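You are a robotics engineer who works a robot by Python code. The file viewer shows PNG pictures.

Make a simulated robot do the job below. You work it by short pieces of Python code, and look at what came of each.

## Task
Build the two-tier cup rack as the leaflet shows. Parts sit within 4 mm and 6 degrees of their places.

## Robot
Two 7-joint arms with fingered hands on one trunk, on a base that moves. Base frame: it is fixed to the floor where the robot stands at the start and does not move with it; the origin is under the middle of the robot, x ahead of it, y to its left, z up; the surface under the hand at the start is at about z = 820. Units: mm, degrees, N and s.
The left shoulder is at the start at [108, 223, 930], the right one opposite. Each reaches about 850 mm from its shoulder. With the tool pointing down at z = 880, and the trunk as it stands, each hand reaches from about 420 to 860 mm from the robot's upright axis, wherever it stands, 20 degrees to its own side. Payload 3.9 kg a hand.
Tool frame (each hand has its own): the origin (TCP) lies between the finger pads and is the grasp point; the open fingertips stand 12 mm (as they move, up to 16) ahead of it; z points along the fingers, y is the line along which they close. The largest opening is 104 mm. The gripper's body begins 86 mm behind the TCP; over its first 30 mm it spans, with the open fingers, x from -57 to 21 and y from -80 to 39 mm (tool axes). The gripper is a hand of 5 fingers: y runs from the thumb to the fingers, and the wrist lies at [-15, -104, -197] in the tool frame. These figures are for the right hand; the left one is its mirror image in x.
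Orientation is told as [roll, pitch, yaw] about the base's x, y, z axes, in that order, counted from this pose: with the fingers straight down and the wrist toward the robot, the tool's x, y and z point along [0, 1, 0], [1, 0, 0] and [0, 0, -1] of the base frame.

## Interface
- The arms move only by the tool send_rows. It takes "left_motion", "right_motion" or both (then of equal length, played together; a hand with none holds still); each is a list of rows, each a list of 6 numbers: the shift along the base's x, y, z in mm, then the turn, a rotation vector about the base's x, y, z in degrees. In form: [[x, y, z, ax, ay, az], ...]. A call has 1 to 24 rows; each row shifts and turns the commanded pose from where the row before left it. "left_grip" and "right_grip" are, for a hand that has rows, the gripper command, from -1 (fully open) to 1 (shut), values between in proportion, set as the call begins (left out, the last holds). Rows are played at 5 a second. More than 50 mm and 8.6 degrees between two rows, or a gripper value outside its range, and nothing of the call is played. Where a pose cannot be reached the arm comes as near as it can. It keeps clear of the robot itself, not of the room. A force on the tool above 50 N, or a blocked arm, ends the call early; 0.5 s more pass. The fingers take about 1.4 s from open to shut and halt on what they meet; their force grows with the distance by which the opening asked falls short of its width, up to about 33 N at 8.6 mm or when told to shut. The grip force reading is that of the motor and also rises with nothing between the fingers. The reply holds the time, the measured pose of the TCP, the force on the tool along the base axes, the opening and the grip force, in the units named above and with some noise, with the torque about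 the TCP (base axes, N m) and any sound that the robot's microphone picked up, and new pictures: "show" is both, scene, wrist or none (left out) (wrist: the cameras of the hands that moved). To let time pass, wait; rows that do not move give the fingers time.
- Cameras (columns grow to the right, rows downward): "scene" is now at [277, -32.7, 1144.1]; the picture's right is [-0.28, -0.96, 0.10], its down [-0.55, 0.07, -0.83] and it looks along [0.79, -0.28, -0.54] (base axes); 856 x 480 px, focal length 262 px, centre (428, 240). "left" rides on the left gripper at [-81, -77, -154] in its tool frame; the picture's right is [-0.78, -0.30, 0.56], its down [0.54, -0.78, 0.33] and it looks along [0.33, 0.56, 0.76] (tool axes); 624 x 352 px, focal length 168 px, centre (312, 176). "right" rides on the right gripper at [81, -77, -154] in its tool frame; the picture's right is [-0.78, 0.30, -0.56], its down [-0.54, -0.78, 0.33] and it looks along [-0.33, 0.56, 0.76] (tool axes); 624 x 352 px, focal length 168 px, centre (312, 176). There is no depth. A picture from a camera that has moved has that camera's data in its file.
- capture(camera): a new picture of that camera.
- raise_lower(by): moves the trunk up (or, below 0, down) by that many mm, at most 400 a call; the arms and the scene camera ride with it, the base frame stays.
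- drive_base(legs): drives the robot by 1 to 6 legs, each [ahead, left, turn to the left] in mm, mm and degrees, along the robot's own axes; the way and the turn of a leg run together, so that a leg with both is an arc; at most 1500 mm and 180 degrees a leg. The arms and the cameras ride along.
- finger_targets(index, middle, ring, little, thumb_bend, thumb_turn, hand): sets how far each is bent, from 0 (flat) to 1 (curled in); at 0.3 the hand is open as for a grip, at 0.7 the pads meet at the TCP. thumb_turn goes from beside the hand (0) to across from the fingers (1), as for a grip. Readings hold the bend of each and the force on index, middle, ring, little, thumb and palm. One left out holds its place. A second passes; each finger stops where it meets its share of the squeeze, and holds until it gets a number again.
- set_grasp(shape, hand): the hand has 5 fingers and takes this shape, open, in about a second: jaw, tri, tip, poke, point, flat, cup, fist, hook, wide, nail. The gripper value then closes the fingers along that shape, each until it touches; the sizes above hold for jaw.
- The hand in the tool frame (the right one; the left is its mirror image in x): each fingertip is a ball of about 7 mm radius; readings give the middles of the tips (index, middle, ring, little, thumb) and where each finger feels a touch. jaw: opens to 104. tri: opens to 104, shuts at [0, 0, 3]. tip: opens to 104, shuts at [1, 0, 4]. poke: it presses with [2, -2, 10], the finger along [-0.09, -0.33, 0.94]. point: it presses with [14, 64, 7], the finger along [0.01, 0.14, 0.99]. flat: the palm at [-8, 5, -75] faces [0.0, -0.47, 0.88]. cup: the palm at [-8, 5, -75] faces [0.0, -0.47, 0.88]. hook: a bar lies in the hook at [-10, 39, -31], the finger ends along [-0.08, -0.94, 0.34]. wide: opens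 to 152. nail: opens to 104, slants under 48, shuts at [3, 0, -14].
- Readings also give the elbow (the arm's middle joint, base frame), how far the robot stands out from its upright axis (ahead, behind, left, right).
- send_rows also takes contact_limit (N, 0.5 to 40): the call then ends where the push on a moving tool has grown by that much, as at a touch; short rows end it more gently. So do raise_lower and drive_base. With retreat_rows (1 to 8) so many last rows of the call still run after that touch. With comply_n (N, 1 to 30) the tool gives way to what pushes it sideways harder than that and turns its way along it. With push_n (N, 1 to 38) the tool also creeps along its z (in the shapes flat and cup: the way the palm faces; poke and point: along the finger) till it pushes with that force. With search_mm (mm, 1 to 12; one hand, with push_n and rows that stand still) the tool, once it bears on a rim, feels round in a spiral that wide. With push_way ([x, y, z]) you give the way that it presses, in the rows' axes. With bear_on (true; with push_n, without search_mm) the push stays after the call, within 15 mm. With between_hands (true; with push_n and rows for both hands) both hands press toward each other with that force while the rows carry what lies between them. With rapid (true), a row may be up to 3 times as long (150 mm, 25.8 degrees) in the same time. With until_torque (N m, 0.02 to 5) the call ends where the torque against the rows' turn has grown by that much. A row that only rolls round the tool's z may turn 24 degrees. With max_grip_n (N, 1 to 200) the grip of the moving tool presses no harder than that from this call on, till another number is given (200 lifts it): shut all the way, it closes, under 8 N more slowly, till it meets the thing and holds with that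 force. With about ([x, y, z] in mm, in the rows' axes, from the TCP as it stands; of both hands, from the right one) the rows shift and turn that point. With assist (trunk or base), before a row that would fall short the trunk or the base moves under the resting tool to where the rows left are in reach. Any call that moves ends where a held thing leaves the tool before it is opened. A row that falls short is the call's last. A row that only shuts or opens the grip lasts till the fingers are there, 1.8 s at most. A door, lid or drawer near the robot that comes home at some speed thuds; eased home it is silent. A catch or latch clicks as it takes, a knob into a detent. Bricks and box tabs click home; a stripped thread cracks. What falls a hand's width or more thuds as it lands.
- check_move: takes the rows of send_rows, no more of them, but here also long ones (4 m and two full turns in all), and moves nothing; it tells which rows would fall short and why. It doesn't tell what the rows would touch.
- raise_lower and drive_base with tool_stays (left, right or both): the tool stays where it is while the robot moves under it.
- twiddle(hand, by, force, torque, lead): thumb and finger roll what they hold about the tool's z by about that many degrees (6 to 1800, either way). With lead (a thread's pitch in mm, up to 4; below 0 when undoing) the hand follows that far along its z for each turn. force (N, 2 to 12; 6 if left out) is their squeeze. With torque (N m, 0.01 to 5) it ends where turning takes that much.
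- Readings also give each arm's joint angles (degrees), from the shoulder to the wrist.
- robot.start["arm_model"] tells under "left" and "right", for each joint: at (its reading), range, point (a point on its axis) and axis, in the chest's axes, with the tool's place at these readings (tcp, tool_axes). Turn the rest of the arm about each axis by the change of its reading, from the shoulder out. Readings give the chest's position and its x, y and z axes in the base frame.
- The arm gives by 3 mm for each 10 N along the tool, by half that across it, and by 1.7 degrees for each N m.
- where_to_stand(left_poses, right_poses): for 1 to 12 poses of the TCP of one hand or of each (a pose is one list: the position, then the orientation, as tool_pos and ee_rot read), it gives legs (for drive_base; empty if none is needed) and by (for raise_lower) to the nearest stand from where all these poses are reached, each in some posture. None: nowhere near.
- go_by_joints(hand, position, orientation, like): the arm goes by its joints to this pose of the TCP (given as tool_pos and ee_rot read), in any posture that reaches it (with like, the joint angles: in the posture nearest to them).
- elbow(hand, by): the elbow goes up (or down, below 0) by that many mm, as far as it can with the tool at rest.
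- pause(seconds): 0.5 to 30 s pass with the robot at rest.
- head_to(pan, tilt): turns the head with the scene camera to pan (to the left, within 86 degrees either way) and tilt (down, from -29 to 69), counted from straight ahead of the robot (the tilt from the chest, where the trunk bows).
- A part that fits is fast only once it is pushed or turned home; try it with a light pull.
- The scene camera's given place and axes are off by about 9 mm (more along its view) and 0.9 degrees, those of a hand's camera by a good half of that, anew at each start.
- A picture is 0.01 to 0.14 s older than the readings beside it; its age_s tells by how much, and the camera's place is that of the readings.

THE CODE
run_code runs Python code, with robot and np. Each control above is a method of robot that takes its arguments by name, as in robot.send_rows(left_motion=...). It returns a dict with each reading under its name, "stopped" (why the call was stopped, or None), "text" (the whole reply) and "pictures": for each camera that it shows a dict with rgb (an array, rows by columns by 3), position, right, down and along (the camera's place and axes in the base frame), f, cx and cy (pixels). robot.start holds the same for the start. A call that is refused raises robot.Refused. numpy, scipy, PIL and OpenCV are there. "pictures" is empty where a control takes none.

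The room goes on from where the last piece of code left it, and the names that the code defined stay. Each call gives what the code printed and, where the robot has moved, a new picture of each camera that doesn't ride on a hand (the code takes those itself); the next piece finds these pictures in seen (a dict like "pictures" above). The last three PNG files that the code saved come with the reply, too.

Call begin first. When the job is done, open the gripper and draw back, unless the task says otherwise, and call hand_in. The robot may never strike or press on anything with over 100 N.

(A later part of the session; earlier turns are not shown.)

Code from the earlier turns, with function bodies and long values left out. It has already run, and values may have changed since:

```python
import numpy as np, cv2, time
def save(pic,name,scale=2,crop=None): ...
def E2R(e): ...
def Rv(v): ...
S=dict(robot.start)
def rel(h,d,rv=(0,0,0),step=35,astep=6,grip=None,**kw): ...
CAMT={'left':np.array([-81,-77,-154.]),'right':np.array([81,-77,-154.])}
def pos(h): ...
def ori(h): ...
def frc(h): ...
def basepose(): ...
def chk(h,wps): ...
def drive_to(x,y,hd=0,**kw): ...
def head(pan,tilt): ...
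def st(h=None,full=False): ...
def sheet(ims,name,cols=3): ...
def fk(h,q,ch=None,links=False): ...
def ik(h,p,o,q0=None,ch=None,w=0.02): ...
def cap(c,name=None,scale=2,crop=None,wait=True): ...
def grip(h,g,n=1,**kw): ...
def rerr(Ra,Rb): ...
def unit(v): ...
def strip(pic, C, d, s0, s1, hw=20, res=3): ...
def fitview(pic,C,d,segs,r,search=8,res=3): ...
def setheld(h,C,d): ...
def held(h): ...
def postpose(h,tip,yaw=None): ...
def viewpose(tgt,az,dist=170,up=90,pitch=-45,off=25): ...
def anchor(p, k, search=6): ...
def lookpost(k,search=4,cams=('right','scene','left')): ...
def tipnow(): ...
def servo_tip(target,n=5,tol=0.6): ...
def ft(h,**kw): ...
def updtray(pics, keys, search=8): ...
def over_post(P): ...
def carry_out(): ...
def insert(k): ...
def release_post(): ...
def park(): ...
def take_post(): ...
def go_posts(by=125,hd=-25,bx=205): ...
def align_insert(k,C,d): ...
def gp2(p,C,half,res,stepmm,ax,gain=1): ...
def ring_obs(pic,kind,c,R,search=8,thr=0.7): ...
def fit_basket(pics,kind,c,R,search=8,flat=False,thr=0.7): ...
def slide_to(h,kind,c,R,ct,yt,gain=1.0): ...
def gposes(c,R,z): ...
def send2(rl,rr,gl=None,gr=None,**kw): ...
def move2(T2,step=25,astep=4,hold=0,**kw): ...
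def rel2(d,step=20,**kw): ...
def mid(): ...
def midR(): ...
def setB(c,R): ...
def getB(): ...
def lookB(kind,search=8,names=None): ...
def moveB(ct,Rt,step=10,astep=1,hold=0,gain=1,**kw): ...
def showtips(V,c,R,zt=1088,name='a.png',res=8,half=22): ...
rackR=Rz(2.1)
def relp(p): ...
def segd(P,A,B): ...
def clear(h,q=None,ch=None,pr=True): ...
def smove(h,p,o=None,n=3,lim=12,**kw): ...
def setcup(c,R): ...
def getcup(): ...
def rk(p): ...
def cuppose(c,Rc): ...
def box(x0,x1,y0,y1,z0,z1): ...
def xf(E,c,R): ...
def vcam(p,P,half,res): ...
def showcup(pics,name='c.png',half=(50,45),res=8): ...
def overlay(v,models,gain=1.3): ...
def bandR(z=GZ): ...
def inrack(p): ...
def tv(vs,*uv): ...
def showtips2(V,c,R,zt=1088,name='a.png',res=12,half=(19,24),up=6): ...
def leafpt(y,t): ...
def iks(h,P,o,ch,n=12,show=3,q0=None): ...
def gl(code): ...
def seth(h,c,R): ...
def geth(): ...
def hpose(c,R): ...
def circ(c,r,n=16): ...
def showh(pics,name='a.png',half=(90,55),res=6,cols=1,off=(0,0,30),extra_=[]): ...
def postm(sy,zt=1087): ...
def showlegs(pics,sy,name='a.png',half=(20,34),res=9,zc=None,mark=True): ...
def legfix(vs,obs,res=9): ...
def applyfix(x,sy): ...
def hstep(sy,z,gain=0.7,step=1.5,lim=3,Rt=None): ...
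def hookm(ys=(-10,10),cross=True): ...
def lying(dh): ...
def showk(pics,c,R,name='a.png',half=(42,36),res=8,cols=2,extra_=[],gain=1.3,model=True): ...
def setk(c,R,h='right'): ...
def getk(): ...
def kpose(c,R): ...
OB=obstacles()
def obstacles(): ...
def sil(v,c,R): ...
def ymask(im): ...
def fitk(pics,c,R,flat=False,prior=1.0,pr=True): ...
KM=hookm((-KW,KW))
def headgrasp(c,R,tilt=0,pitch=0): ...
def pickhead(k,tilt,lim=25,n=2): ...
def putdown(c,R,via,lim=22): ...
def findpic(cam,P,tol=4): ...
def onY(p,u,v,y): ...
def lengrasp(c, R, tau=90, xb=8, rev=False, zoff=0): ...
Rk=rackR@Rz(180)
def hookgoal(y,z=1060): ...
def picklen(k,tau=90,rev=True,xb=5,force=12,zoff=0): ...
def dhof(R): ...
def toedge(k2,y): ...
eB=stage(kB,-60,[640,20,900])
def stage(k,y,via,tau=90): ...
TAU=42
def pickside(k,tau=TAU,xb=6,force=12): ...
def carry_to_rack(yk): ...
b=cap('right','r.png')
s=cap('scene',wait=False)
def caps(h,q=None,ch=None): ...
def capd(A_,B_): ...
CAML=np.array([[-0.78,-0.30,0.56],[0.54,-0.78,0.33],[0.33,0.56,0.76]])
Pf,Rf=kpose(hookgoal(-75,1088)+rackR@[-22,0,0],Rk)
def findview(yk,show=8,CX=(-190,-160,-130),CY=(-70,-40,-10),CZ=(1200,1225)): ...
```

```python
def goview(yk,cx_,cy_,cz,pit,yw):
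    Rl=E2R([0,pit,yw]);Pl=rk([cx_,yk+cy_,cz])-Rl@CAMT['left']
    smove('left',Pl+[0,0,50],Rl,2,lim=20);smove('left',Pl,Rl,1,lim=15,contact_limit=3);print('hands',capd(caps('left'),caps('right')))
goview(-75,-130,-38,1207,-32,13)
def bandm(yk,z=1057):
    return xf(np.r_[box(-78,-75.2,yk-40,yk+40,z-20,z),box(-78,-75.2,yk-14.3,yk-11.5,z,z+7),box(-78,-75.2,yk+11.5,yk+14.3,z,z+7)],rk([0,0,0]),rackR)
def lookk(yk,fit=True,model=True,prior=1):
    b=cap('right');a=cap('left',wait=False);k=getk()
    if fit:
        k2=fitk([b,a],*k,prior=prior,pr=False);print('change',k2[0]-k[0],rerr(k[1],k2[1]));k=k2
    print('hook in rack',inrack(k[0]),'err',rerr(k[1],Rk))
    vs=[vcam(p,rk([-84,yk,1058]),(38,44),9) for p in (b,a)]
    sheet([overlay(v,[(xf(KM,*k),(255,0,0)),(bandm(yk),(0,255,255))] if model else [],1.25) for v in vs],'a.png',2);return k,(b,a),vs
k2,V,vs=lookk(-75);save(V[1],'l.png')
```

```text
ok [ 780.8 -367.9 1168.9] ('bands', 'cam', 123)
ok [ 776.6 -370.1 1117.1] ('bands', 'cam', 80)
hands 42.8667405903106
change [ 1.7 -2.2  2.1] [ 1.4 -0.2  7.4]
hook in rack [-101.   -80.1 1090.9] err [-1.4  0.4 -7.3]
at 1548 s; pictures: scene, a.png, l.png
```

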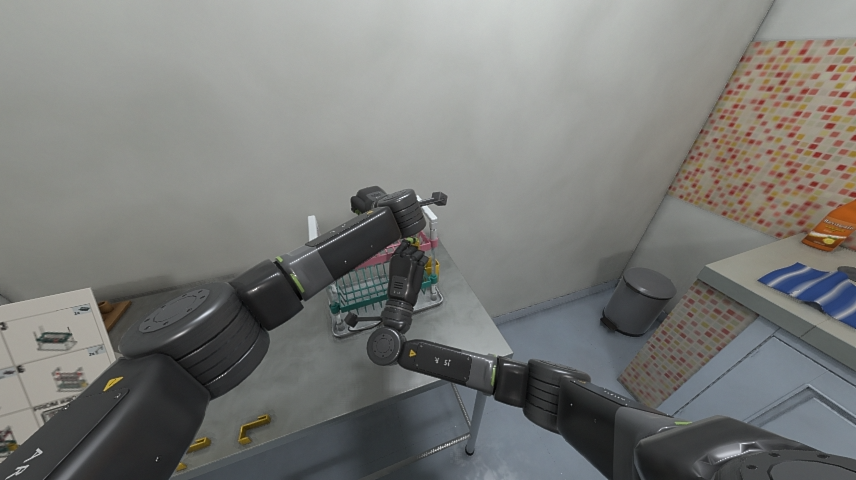

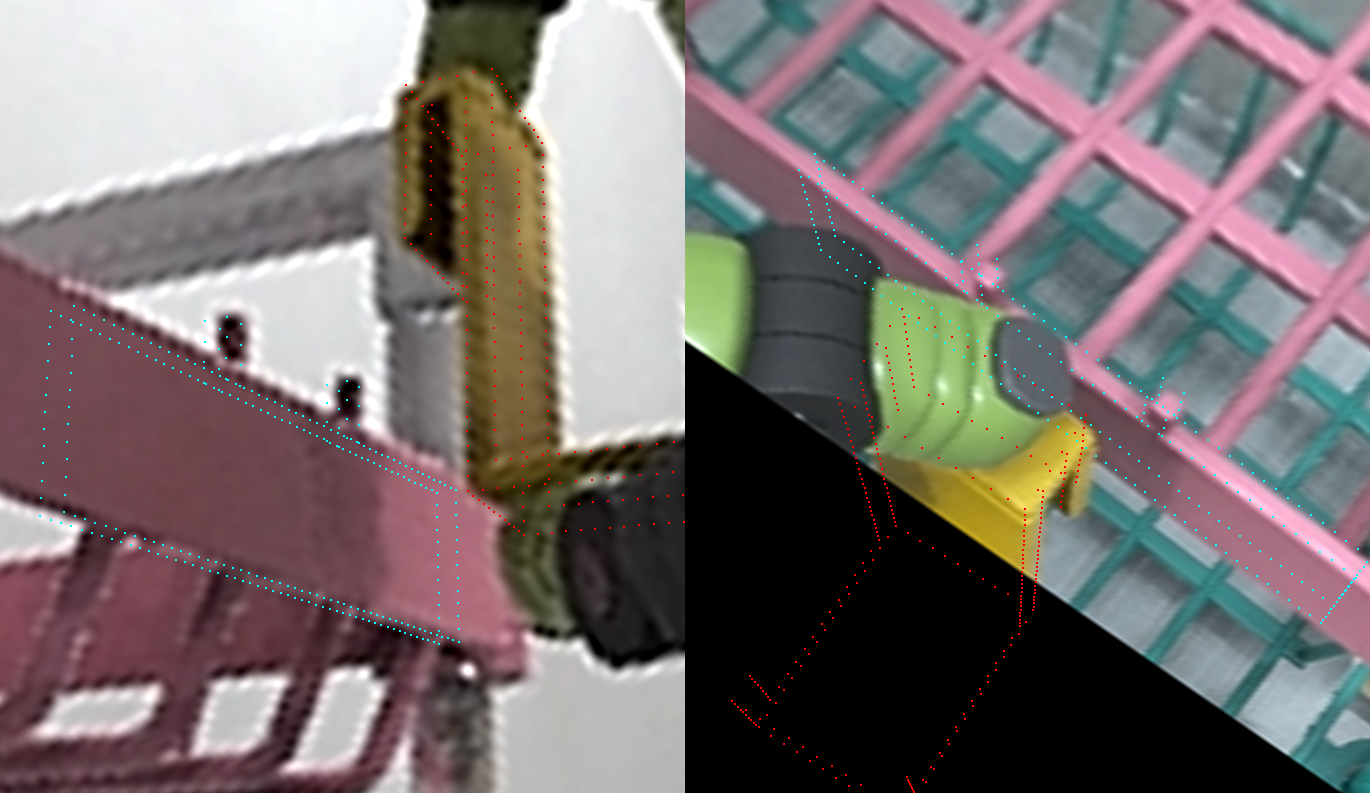

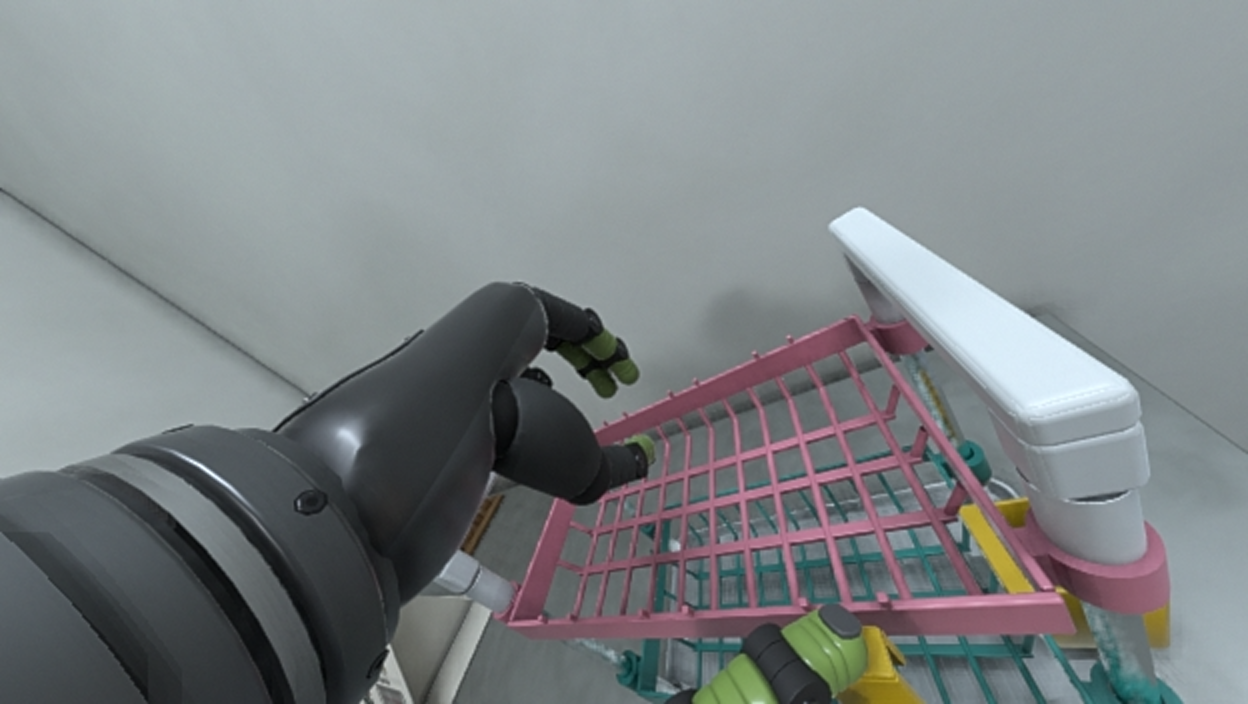

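```python
setk(*k2)
Rl=E2R([0,-21,8]);Pl=rk([-138,-75-35,1213])-Rl@CAMT['left'];print(Pl)
smove('left',Pl,Rl,1,lim=15,contact_limit=3);print('hands',capd(caps('left'),caps('right')))
def kstep(yk,x,z,gain=0.7,step=2,lim=2,dy=0):
    p_,R_=kpose(rk([x,yk+dy,z]),Rk);d=rackR.T@(p_-pos('right'))
    d=np.where(np.abs(d)<3,d*gain,d-np.sign(d)*3*(1-gain))
    r=rel('right',rackR@d,rerr(ori('right'),R_)*0.9,step=step,astep=2,contact_limit=lim)
    print(inrack(getk()[0]),rerr(getk()[1],Rk),frc('right'));return r
kstep(-75,-86,1086,dy=-0.7)
k2,V,vs=lookk(-75)
```

```text
[ 759.9 -380.7 1096.8]
ok [ 759.9 -381.7 1097.7] ('bands', 'hand', 86)
hands 32.84571874857008
[ -84.   -76.5 1088.4] [-0.2 -0.3 -0.7] [-0.2 -0.9 -0.2]
change [-1.1  1.7 -0.8] [-0.1  0.2 -3.1]
hook in rack [ -85.1  -74.9 1087.2] err [-0.2 -0.4  2.2]
at 1552 s; pictures: scene, a.png
```

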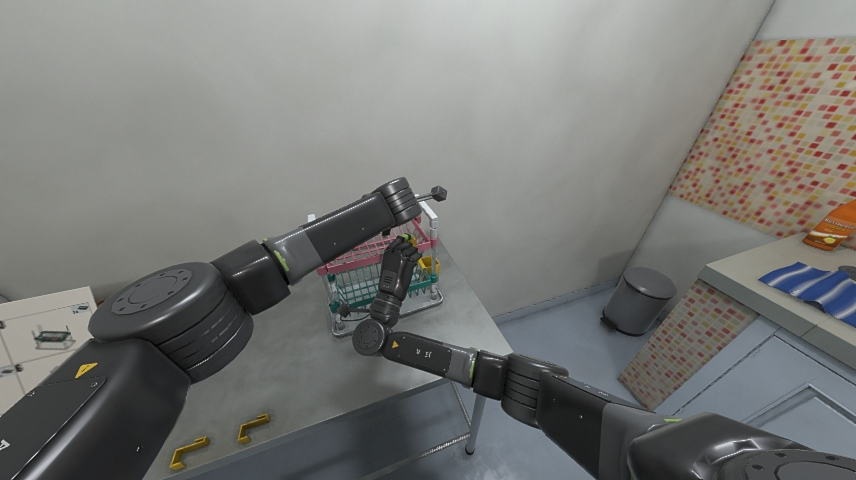

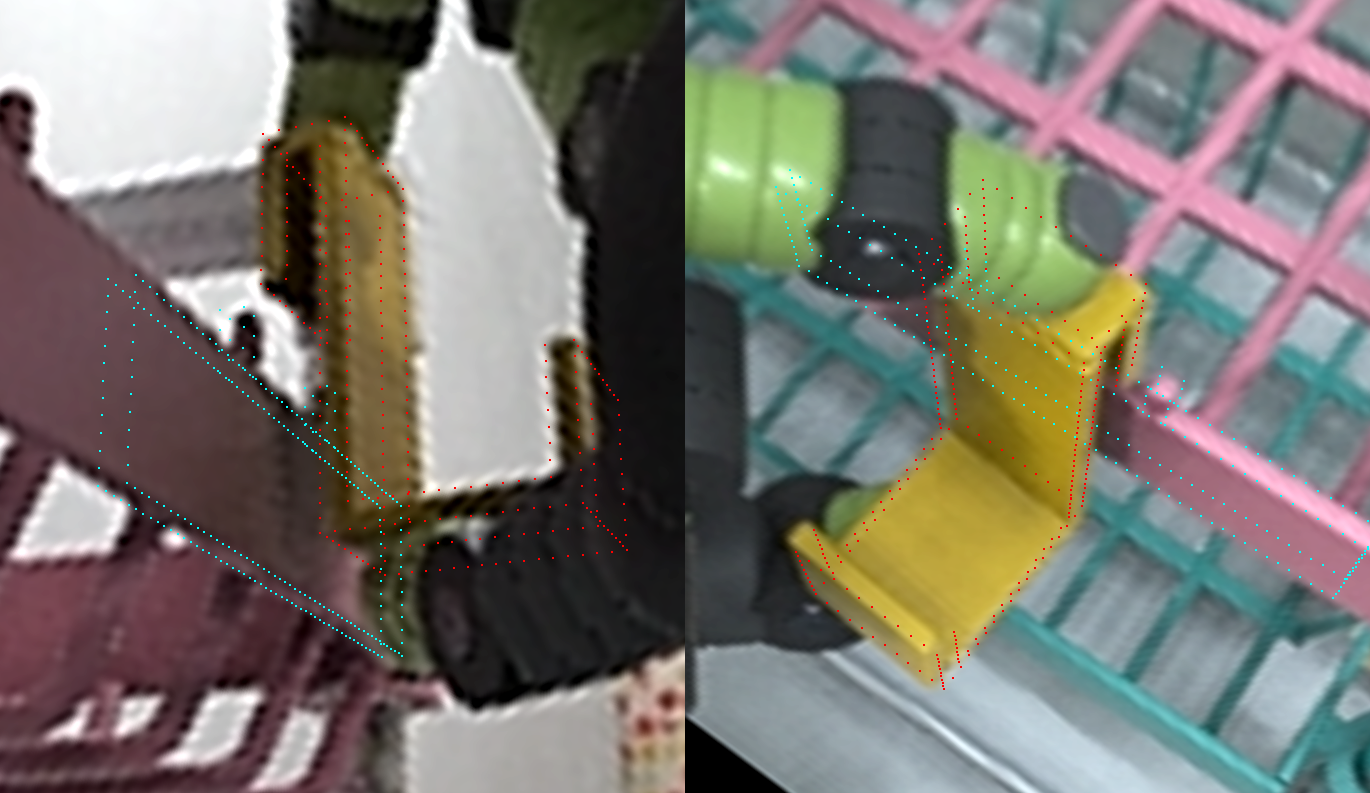

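```python
setk(*k2)
kstep(-75,-81,1083,dy=0.4,lim=1.5)
kstep(-75,-78.8,1080,dy=0.4,lim=1.5,step=1)
k2,V,vs=lookk(-75)
sheet([overlay(vcam(p,rk([-80,-80,1060]),(24,26),14),[],1.25) for p in V],'b.png',2)
```

```text
[ -82.1  -73.7 1084.5] [-0.1 -0.1  0.9] [-0.8 -0.1  0.4]
[ -79.5  -73.8 1082.4] [ 0.   0.3 -0.1] [-0.5  0.3  0.2]
change [-1.  -2.5 -0.8] [ 0.8 -0.5  1. ]
hook in rack [ -80.6  -76.4 1081.8] err [-0.8  0.9 -1.1]
at 1556 s; pictures: scene, a.png, b.png
```

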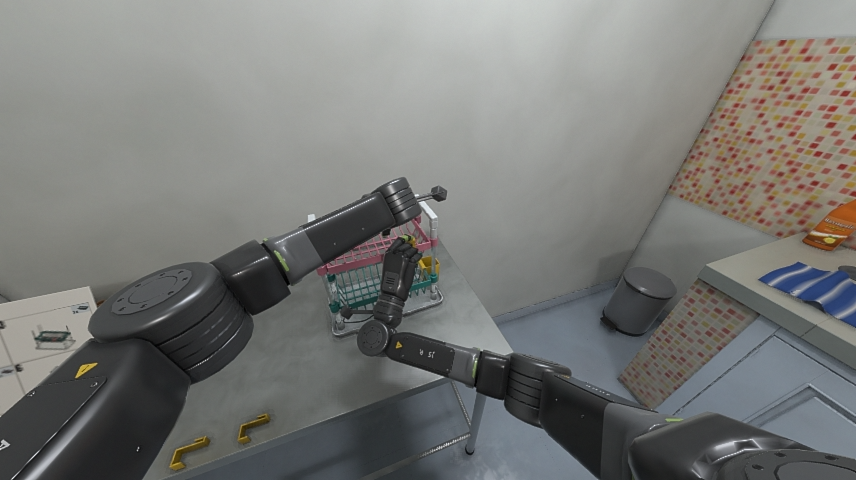

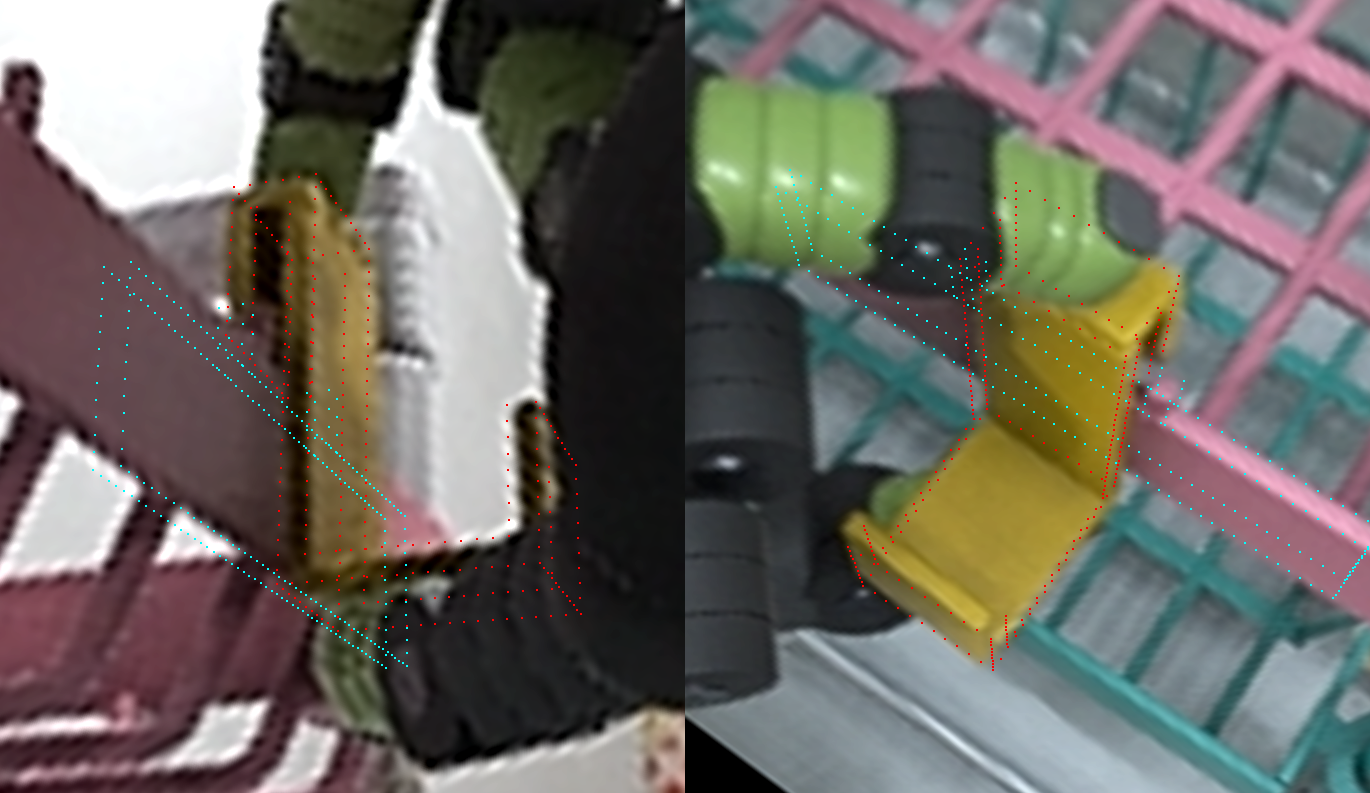

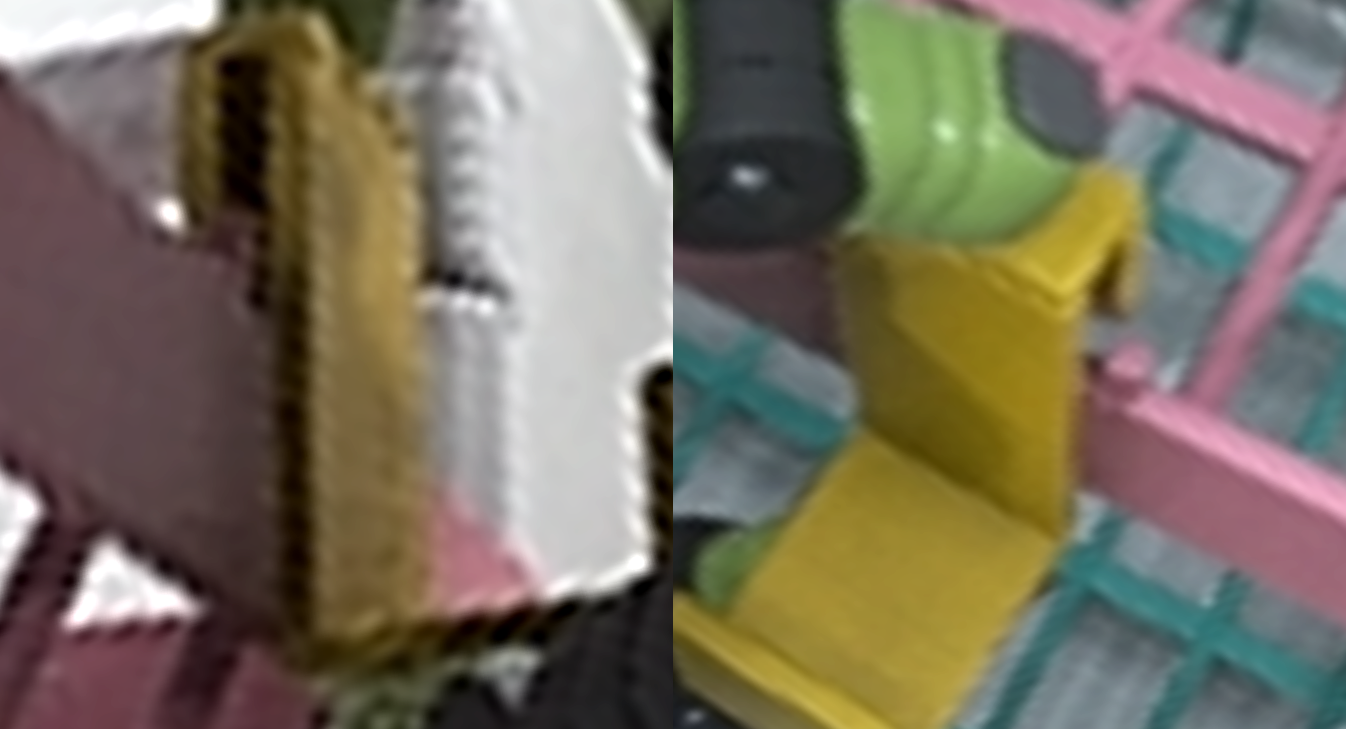

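```python
setk(*k2)
r=rel('right',rackR@[2.4,1.6,-1.5],[0.5,-0.3,0.5],step=1,contact_limit=1.5);print(frc('right'))
k2,V,vs=lookk(-75)
def zoomk(yk,V): sheet([overlay(vcam(p,rk([-80,yk-5,1058]),(24,26),14),[],1.25) for p in V],'b.png',2)
zoomk(-75,V)
```

```text
>> stopped in row 4 (right hand): the force on the tool changed by as much as was asked; the commanded pose now lies on the row's line, as far along as the tool got
STOP stopped in row 4 (right hand): the force on the tool changed by as much as was asked; the commanded pose now lies on the row's line, as far along as the tool got
[-1.8  0.1 -1. ]
change [ 0.9 -0.1 -0.3] [ 0.3 -0.3  3.5]
hook in rack [ -79.   -75.1 1079.7] err [-1.2  1.  -5.3]
at 1558 s; pictures: scene, a.png, b.png
```

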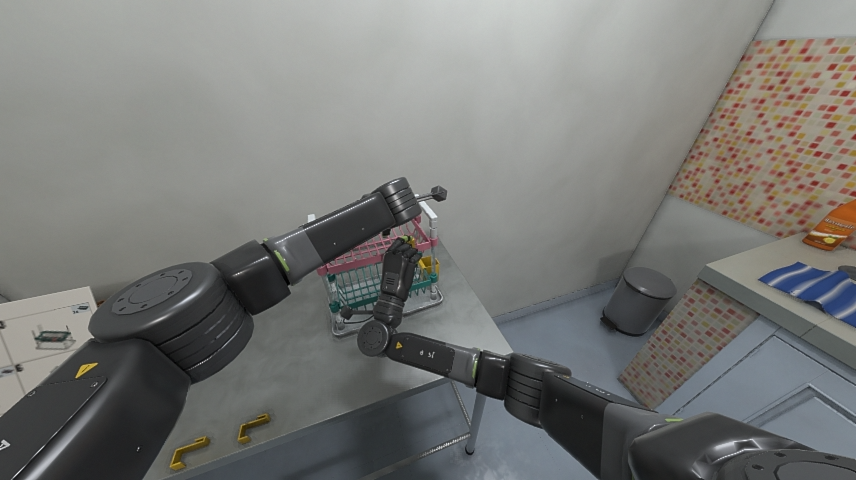

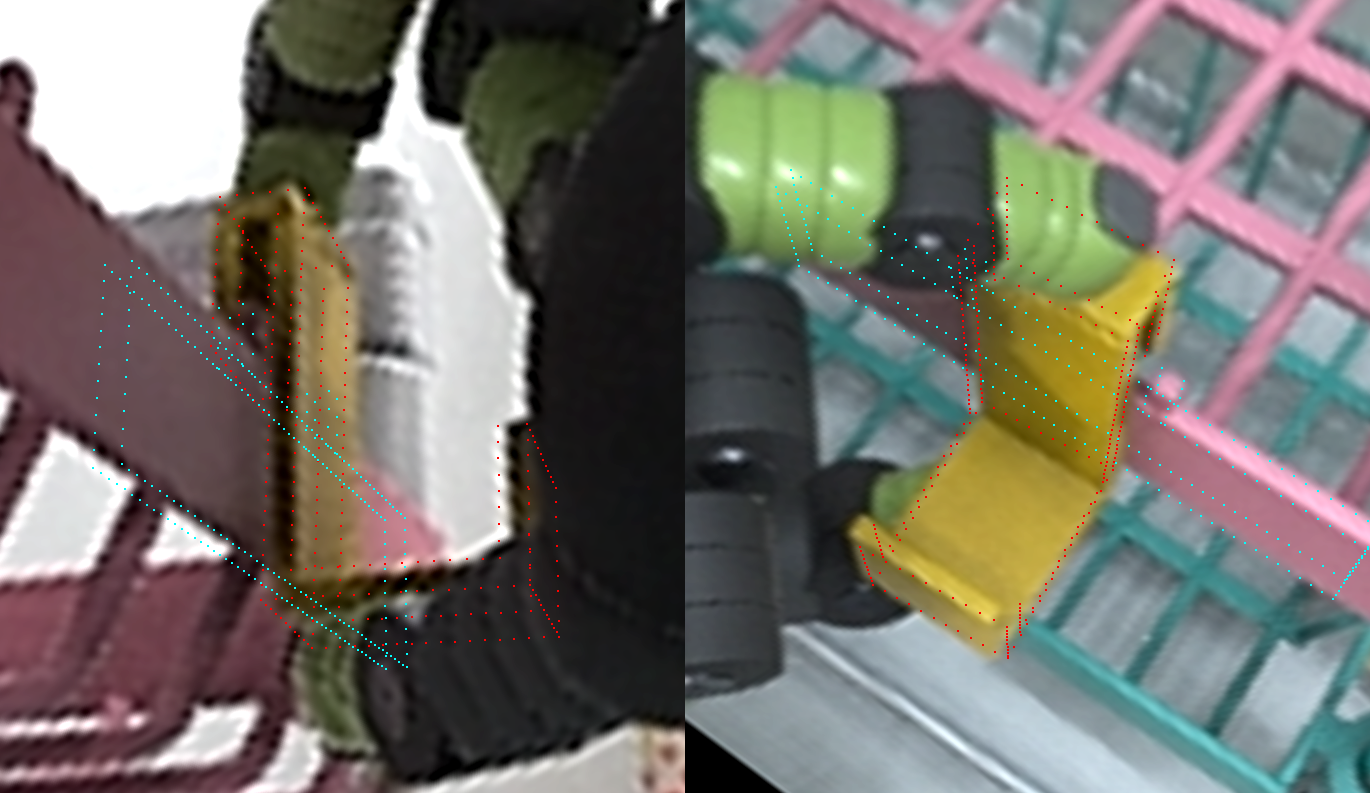

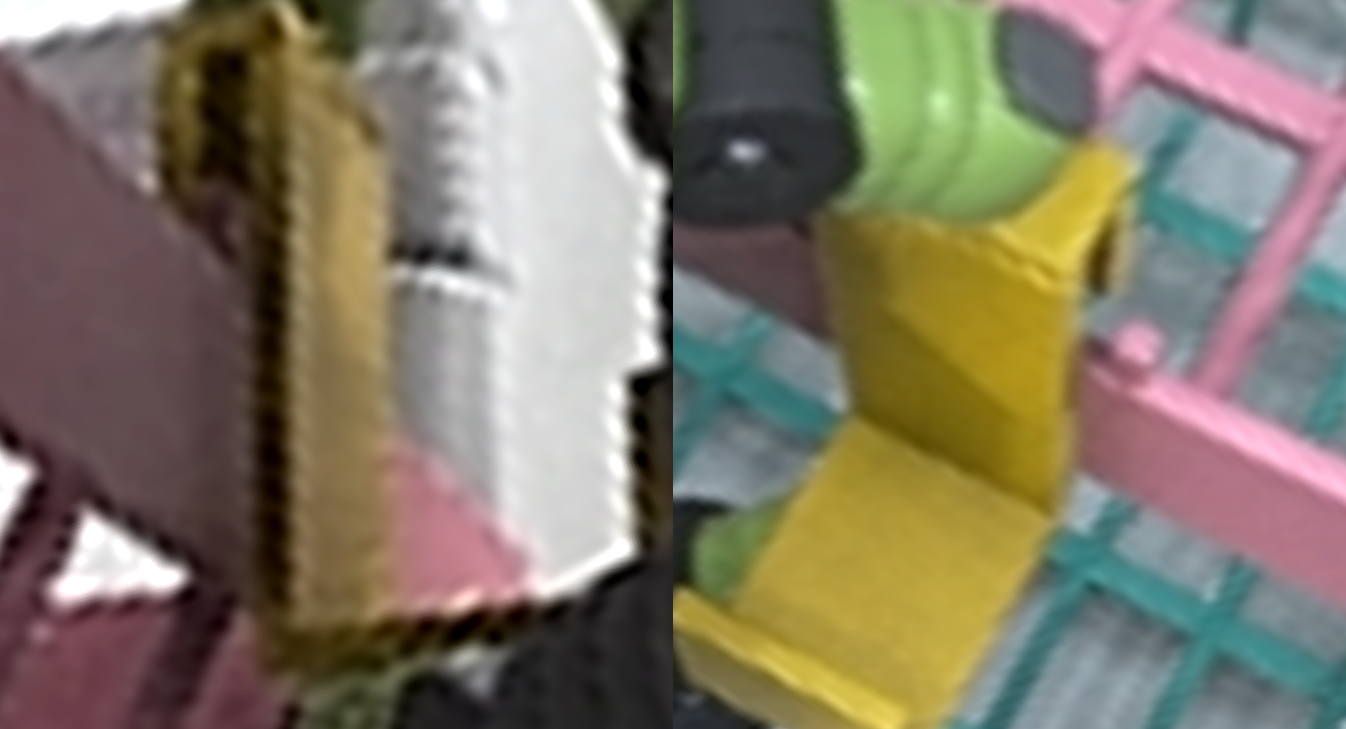

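```python
setk(*k2)
r=rel('right',rackR@[-0.3,0.2,-7],step=1,contact_limit=2);print(frc('right'))
k2,V,vs=lookk(-75);zoomk(-75,V)
```

```text
[-1.7 -0.3  0.2]
change [ 1.4  0.5 -1. ] [-0.6  1.  -0.7]
hook in rack [ -77.6  -74.1 1071.4] err [-0.7 -0.  -4.7]
at 1560 s; pictures: scene, a.png, b.png
```

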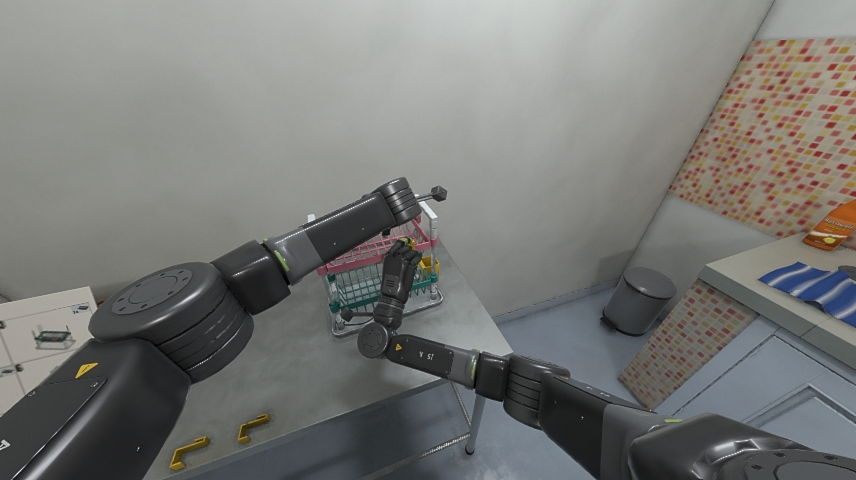

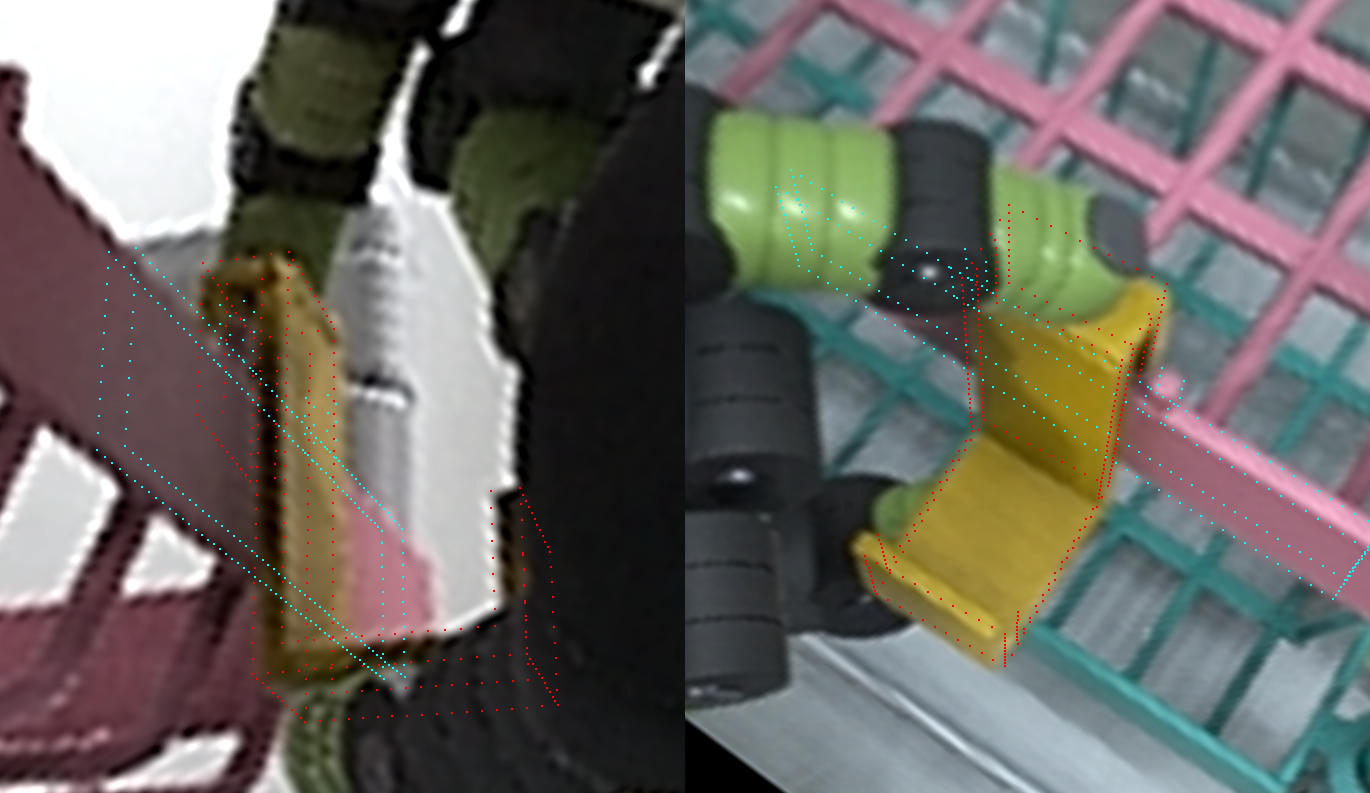

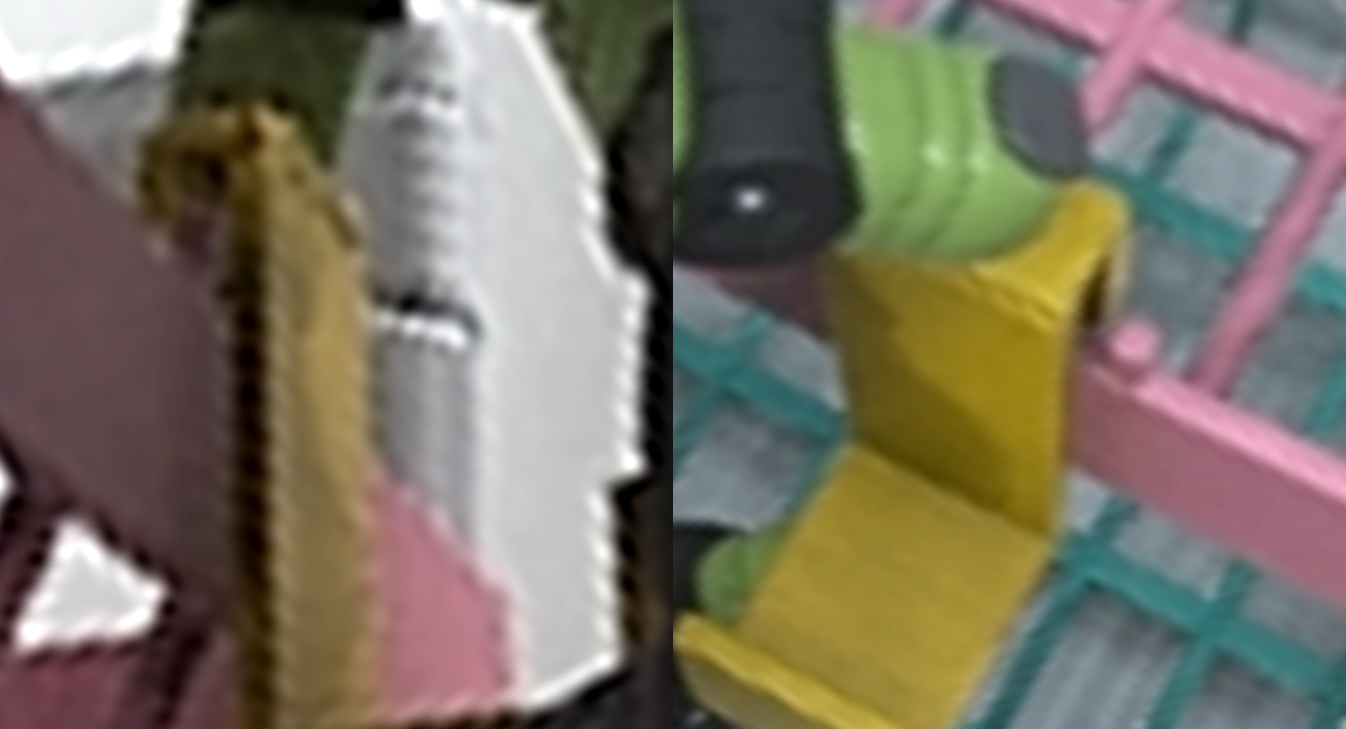

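```python
setk(*k2)
r=rel('right',rackR@[-1.0,-0.8,-15],step=1,contact_limit=2.5);print(frc('right'))
k2,V,vs=lookk(-75);zoomk(-75,V)
```

```text
>> stopped in row 16 (right hand): the force on the tool changed by as much as was asked; the commanded pose now lies on the row's line, as far along as the tool got
STOP stopped in row 16 (right hand): the force on the tool changed by as much as was asked; the commanded pose now lies on the row's line, as far along as the tool got
[0.2 0.5 1.2]
change [-2.  -0.8  3.9] [ 1.6 -1.   1.1]
hook in rack [ -79.3  -75.6 1061.6] err [-2.2  1.1 -5.7]
at 1564 s; pictures: scene, a.png, b.png
```

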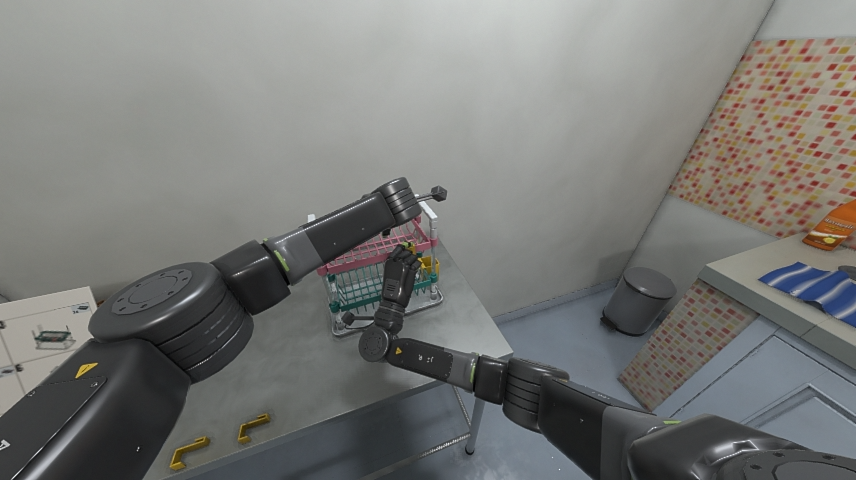

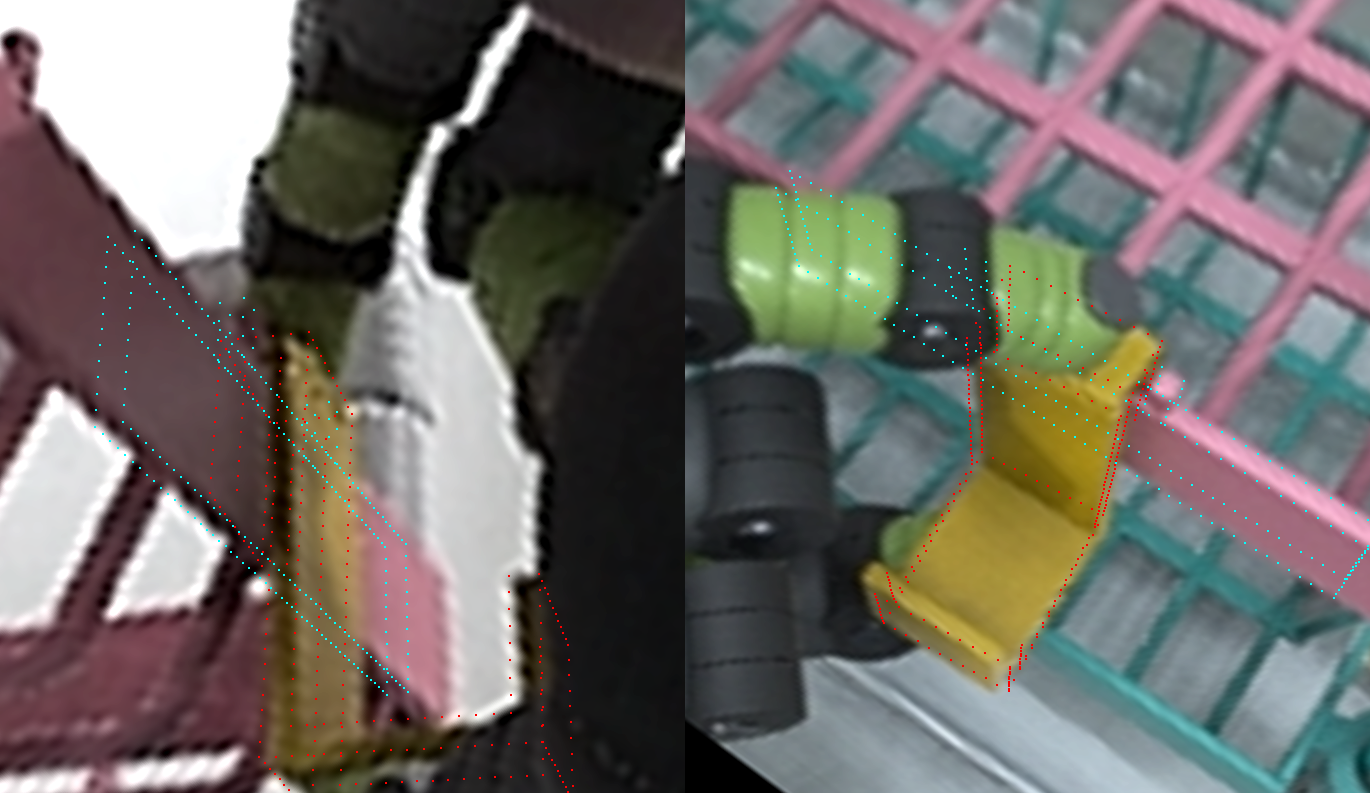

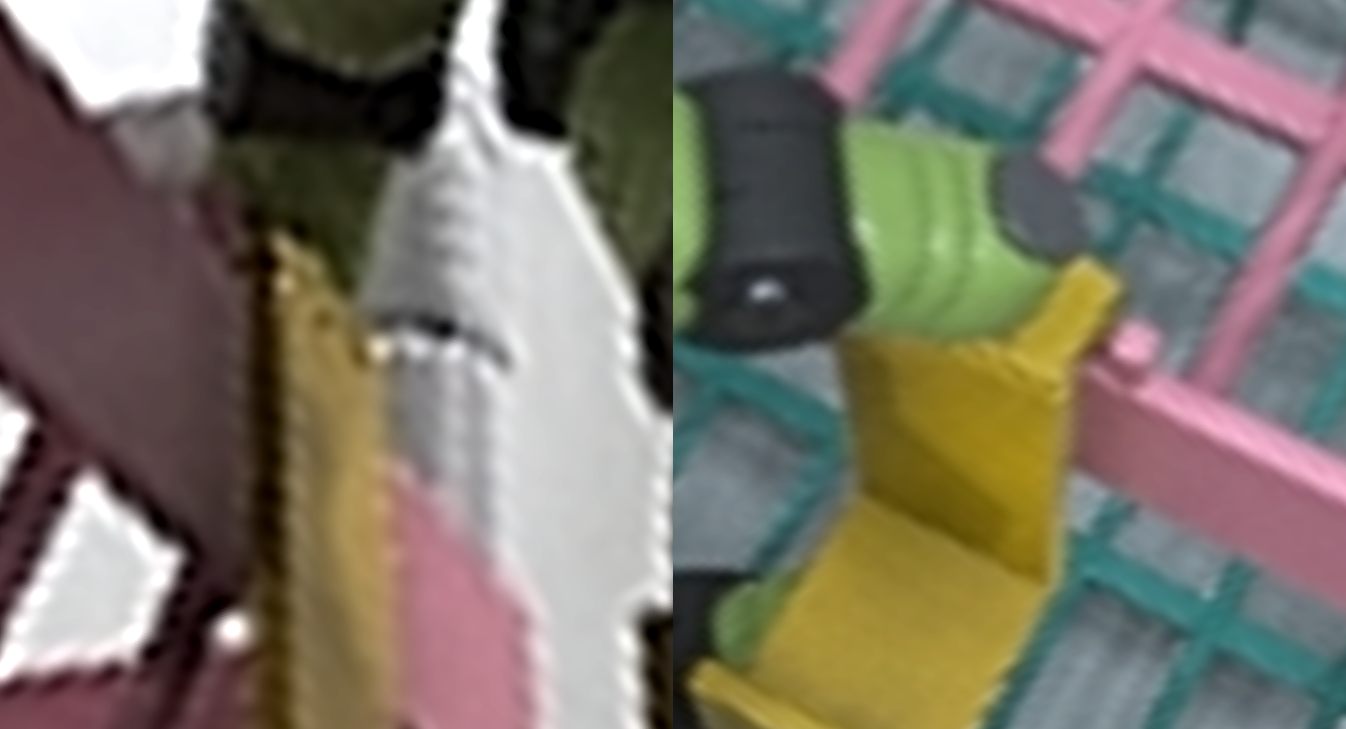

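```python
def release(yk):
    grip('right',-0.05,3);grip('right',-0.35,3)
    d=-ori('right')[:,2];d[2]=0;d=unit(d+[-0.6,0,0])
    r=rel('right',d*60,step=6,contact_limit=2);st('right')
    b=cap('right');a=cap('left',wait=False)
    k=fitk([b,a],hookgoal(yk,1060.5),Rk,pr=False);print('hook in rack',inrack(k[0]),'err',rerr(k[1],Rk))
    vs=[vcam(p,rk([-86,yk,1045]),(38,40),9) for p in (b,a)]
    sheet([overlay(v,[],1.25) for v in vs],'a.png',2);return k,(b,a)
k,V=release(-75)
```

```text
right pos [ 645.4 -410.  1036.5] rot [-47.7 -80.9   4.1] F [-0.2  0.   0.5] M [-0.01, -0.03, 0.03] w 72.1 gf 0.1 ff [0.1, 0.1, 0.0, 0.0, 0.0, 0.1] J [ 33.  10. -63.  80. -88. -96.  80.] elb [ 302. -534.  980.]
hook in rack [ -78.9  -74.4 1061.6] err [1.3 2.1 2. ]
at 1570 s; pictures: scene, a.png
```

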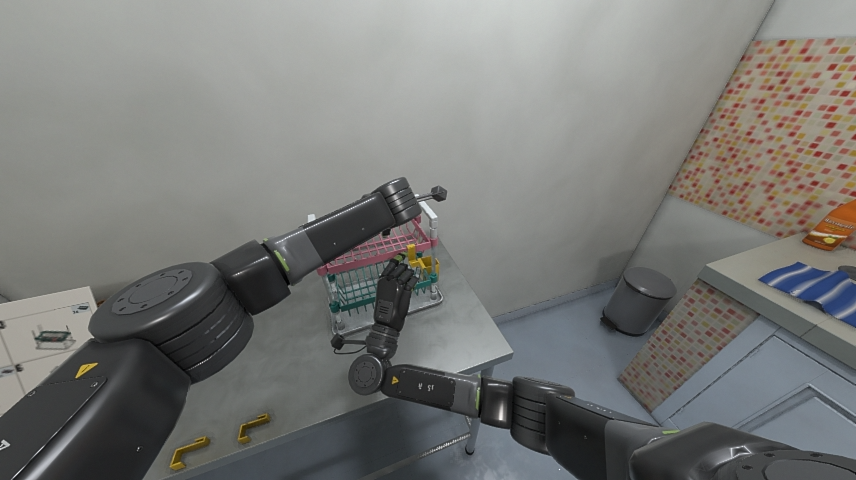

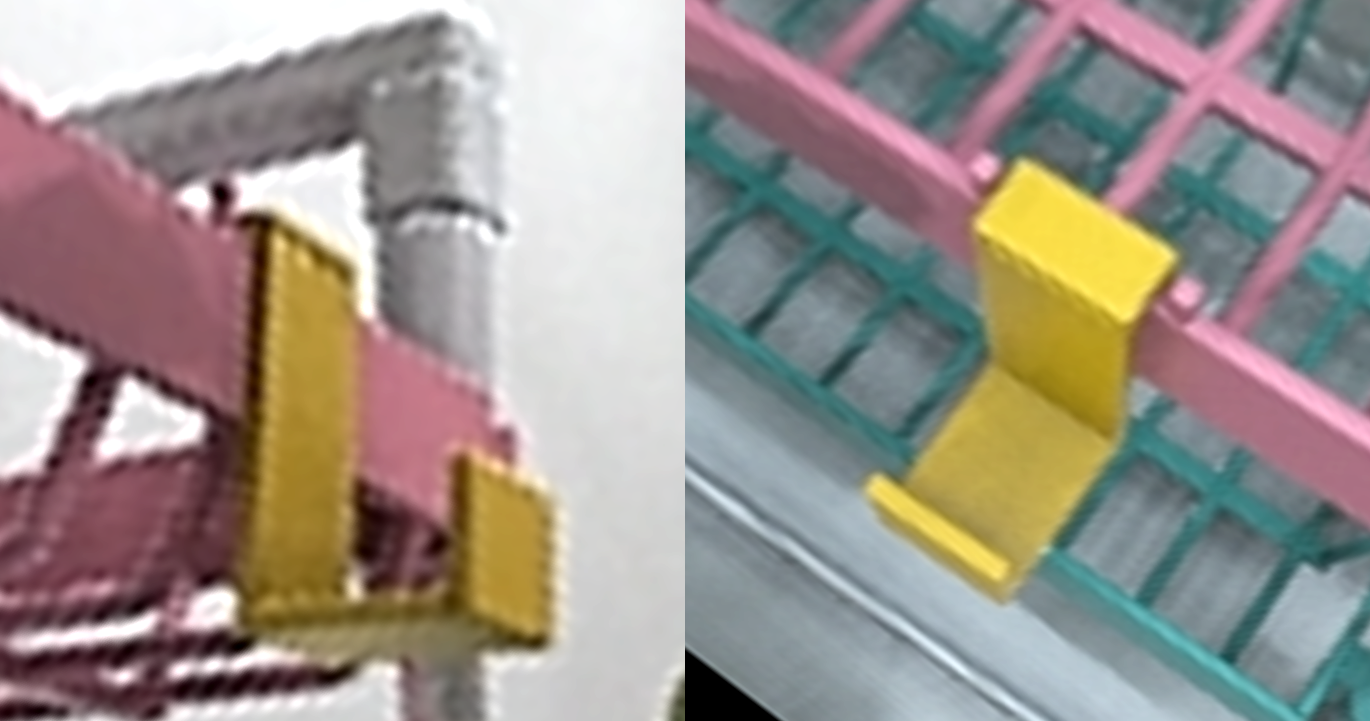

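```python
def retreat():
    bx_,by_,_=basepose()
    ok=smove('left',pos('left')+[-15,0,110],None,2,lim=15) and smove('left',[bx_+580,by_+70,1270],[0,-35,-15],2,lim=25)
    ok=ok and smove('right',[bx_+490,by_-200,1040],None,2,lim=25)
    return ok
def goedge(k):
    PE,RE=lengrasp(*k,TAU,xb=6)
    drive_to(22,basepose()[1],0);drive_to(22,PE[1]+212,0);head(-20,45);clear('left');clear('right')
    Rm=Rv(rerr(ori('right'),RE)*.5)@ori('right')
    wp=[(PE+[0,0,140],Rm),(PE+[-8,0,80],RE),(PE+[0,0,36],RE),(PE,RE)]
    r=chk('right',wp)
    if 'every row is in reach' not in r['text']: return None
    if not(smove('right',*wp[0],2,lim=30,astep=5) and smove('right',*wp[1],2,lim=30,astep=5) and smove('right',*wp[2],1,lim=30,step=12)): return None
    b=cap('right');print(k[0]);k=fitk([b],*k,True);showk([b],*k,cols=1,name='b.png');st();return k
if retreat(): eB2=goedge(eB)
```

```text
ok [ 744.3 -381.  1208.4] ('bands', 'hand', 177)
ok [ 682.5 -207.8 1267.5] ('bands', 'hand', 192)
ok [ 594.4 -476.2 1039.7] ('bands', 'hand', 149)
base [  26.6 -275.    -0.2]
base [ 23.  177.1  -0.4]
left clear [('posts', 'hand', 540), ('bands', 'hand', 522), ('leaf', 'hand', 309), ('wallL', 'fore', 17), ('wallB', 'hand', 508)]
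right clear [('posts', 'hand', 337), ('bands', 'hand', 336), ('leaf', 'cam', 217), ('wallL', 'cam', 497), ('wallB', 'hand', 619)]
every row is in reach
ok [525.8 -35.7 971.5] ('leaf', 'cam', 237)
ok [519.5 -36.1 913. ] ('bands', 'hand', 290)
ok [528.9 -34.5 867.5] ('leaf', 'hand', 274)
[530.4 -57.6 830.5]
hook [526.  -60.4 830.5] dh 88.5 cost 55.6
left pos [ 598.1  239.6 1267.3] rot [  0.  -35.2 -15. ] F [ 0.5 -0.3 -0.6] M [0.01, 0.03, -0.01] w 30.8 gf 0.1 ff [0.0, 0.0, 0.1, 0.1, 0.0, 0.1] J [100.  38. -80. 108.  40. -64.  66.] elb [ 304.  582. 1299.]
right pos [529.  -34.4 867.6] rot [ 48.   0. -82.] F [-0.   0.7  0.1] M [0.02, -0.03, -0.01] w 72.2 gf 0.0 ff [0.0, 0.0, 0.0, 0.1, 0.1, 0.0] J [ 10.  13. -31. 102. -37. -82. 130.] elb [ 107. -113.  938.]
at 1592 s; pictures: scene, b.png
```

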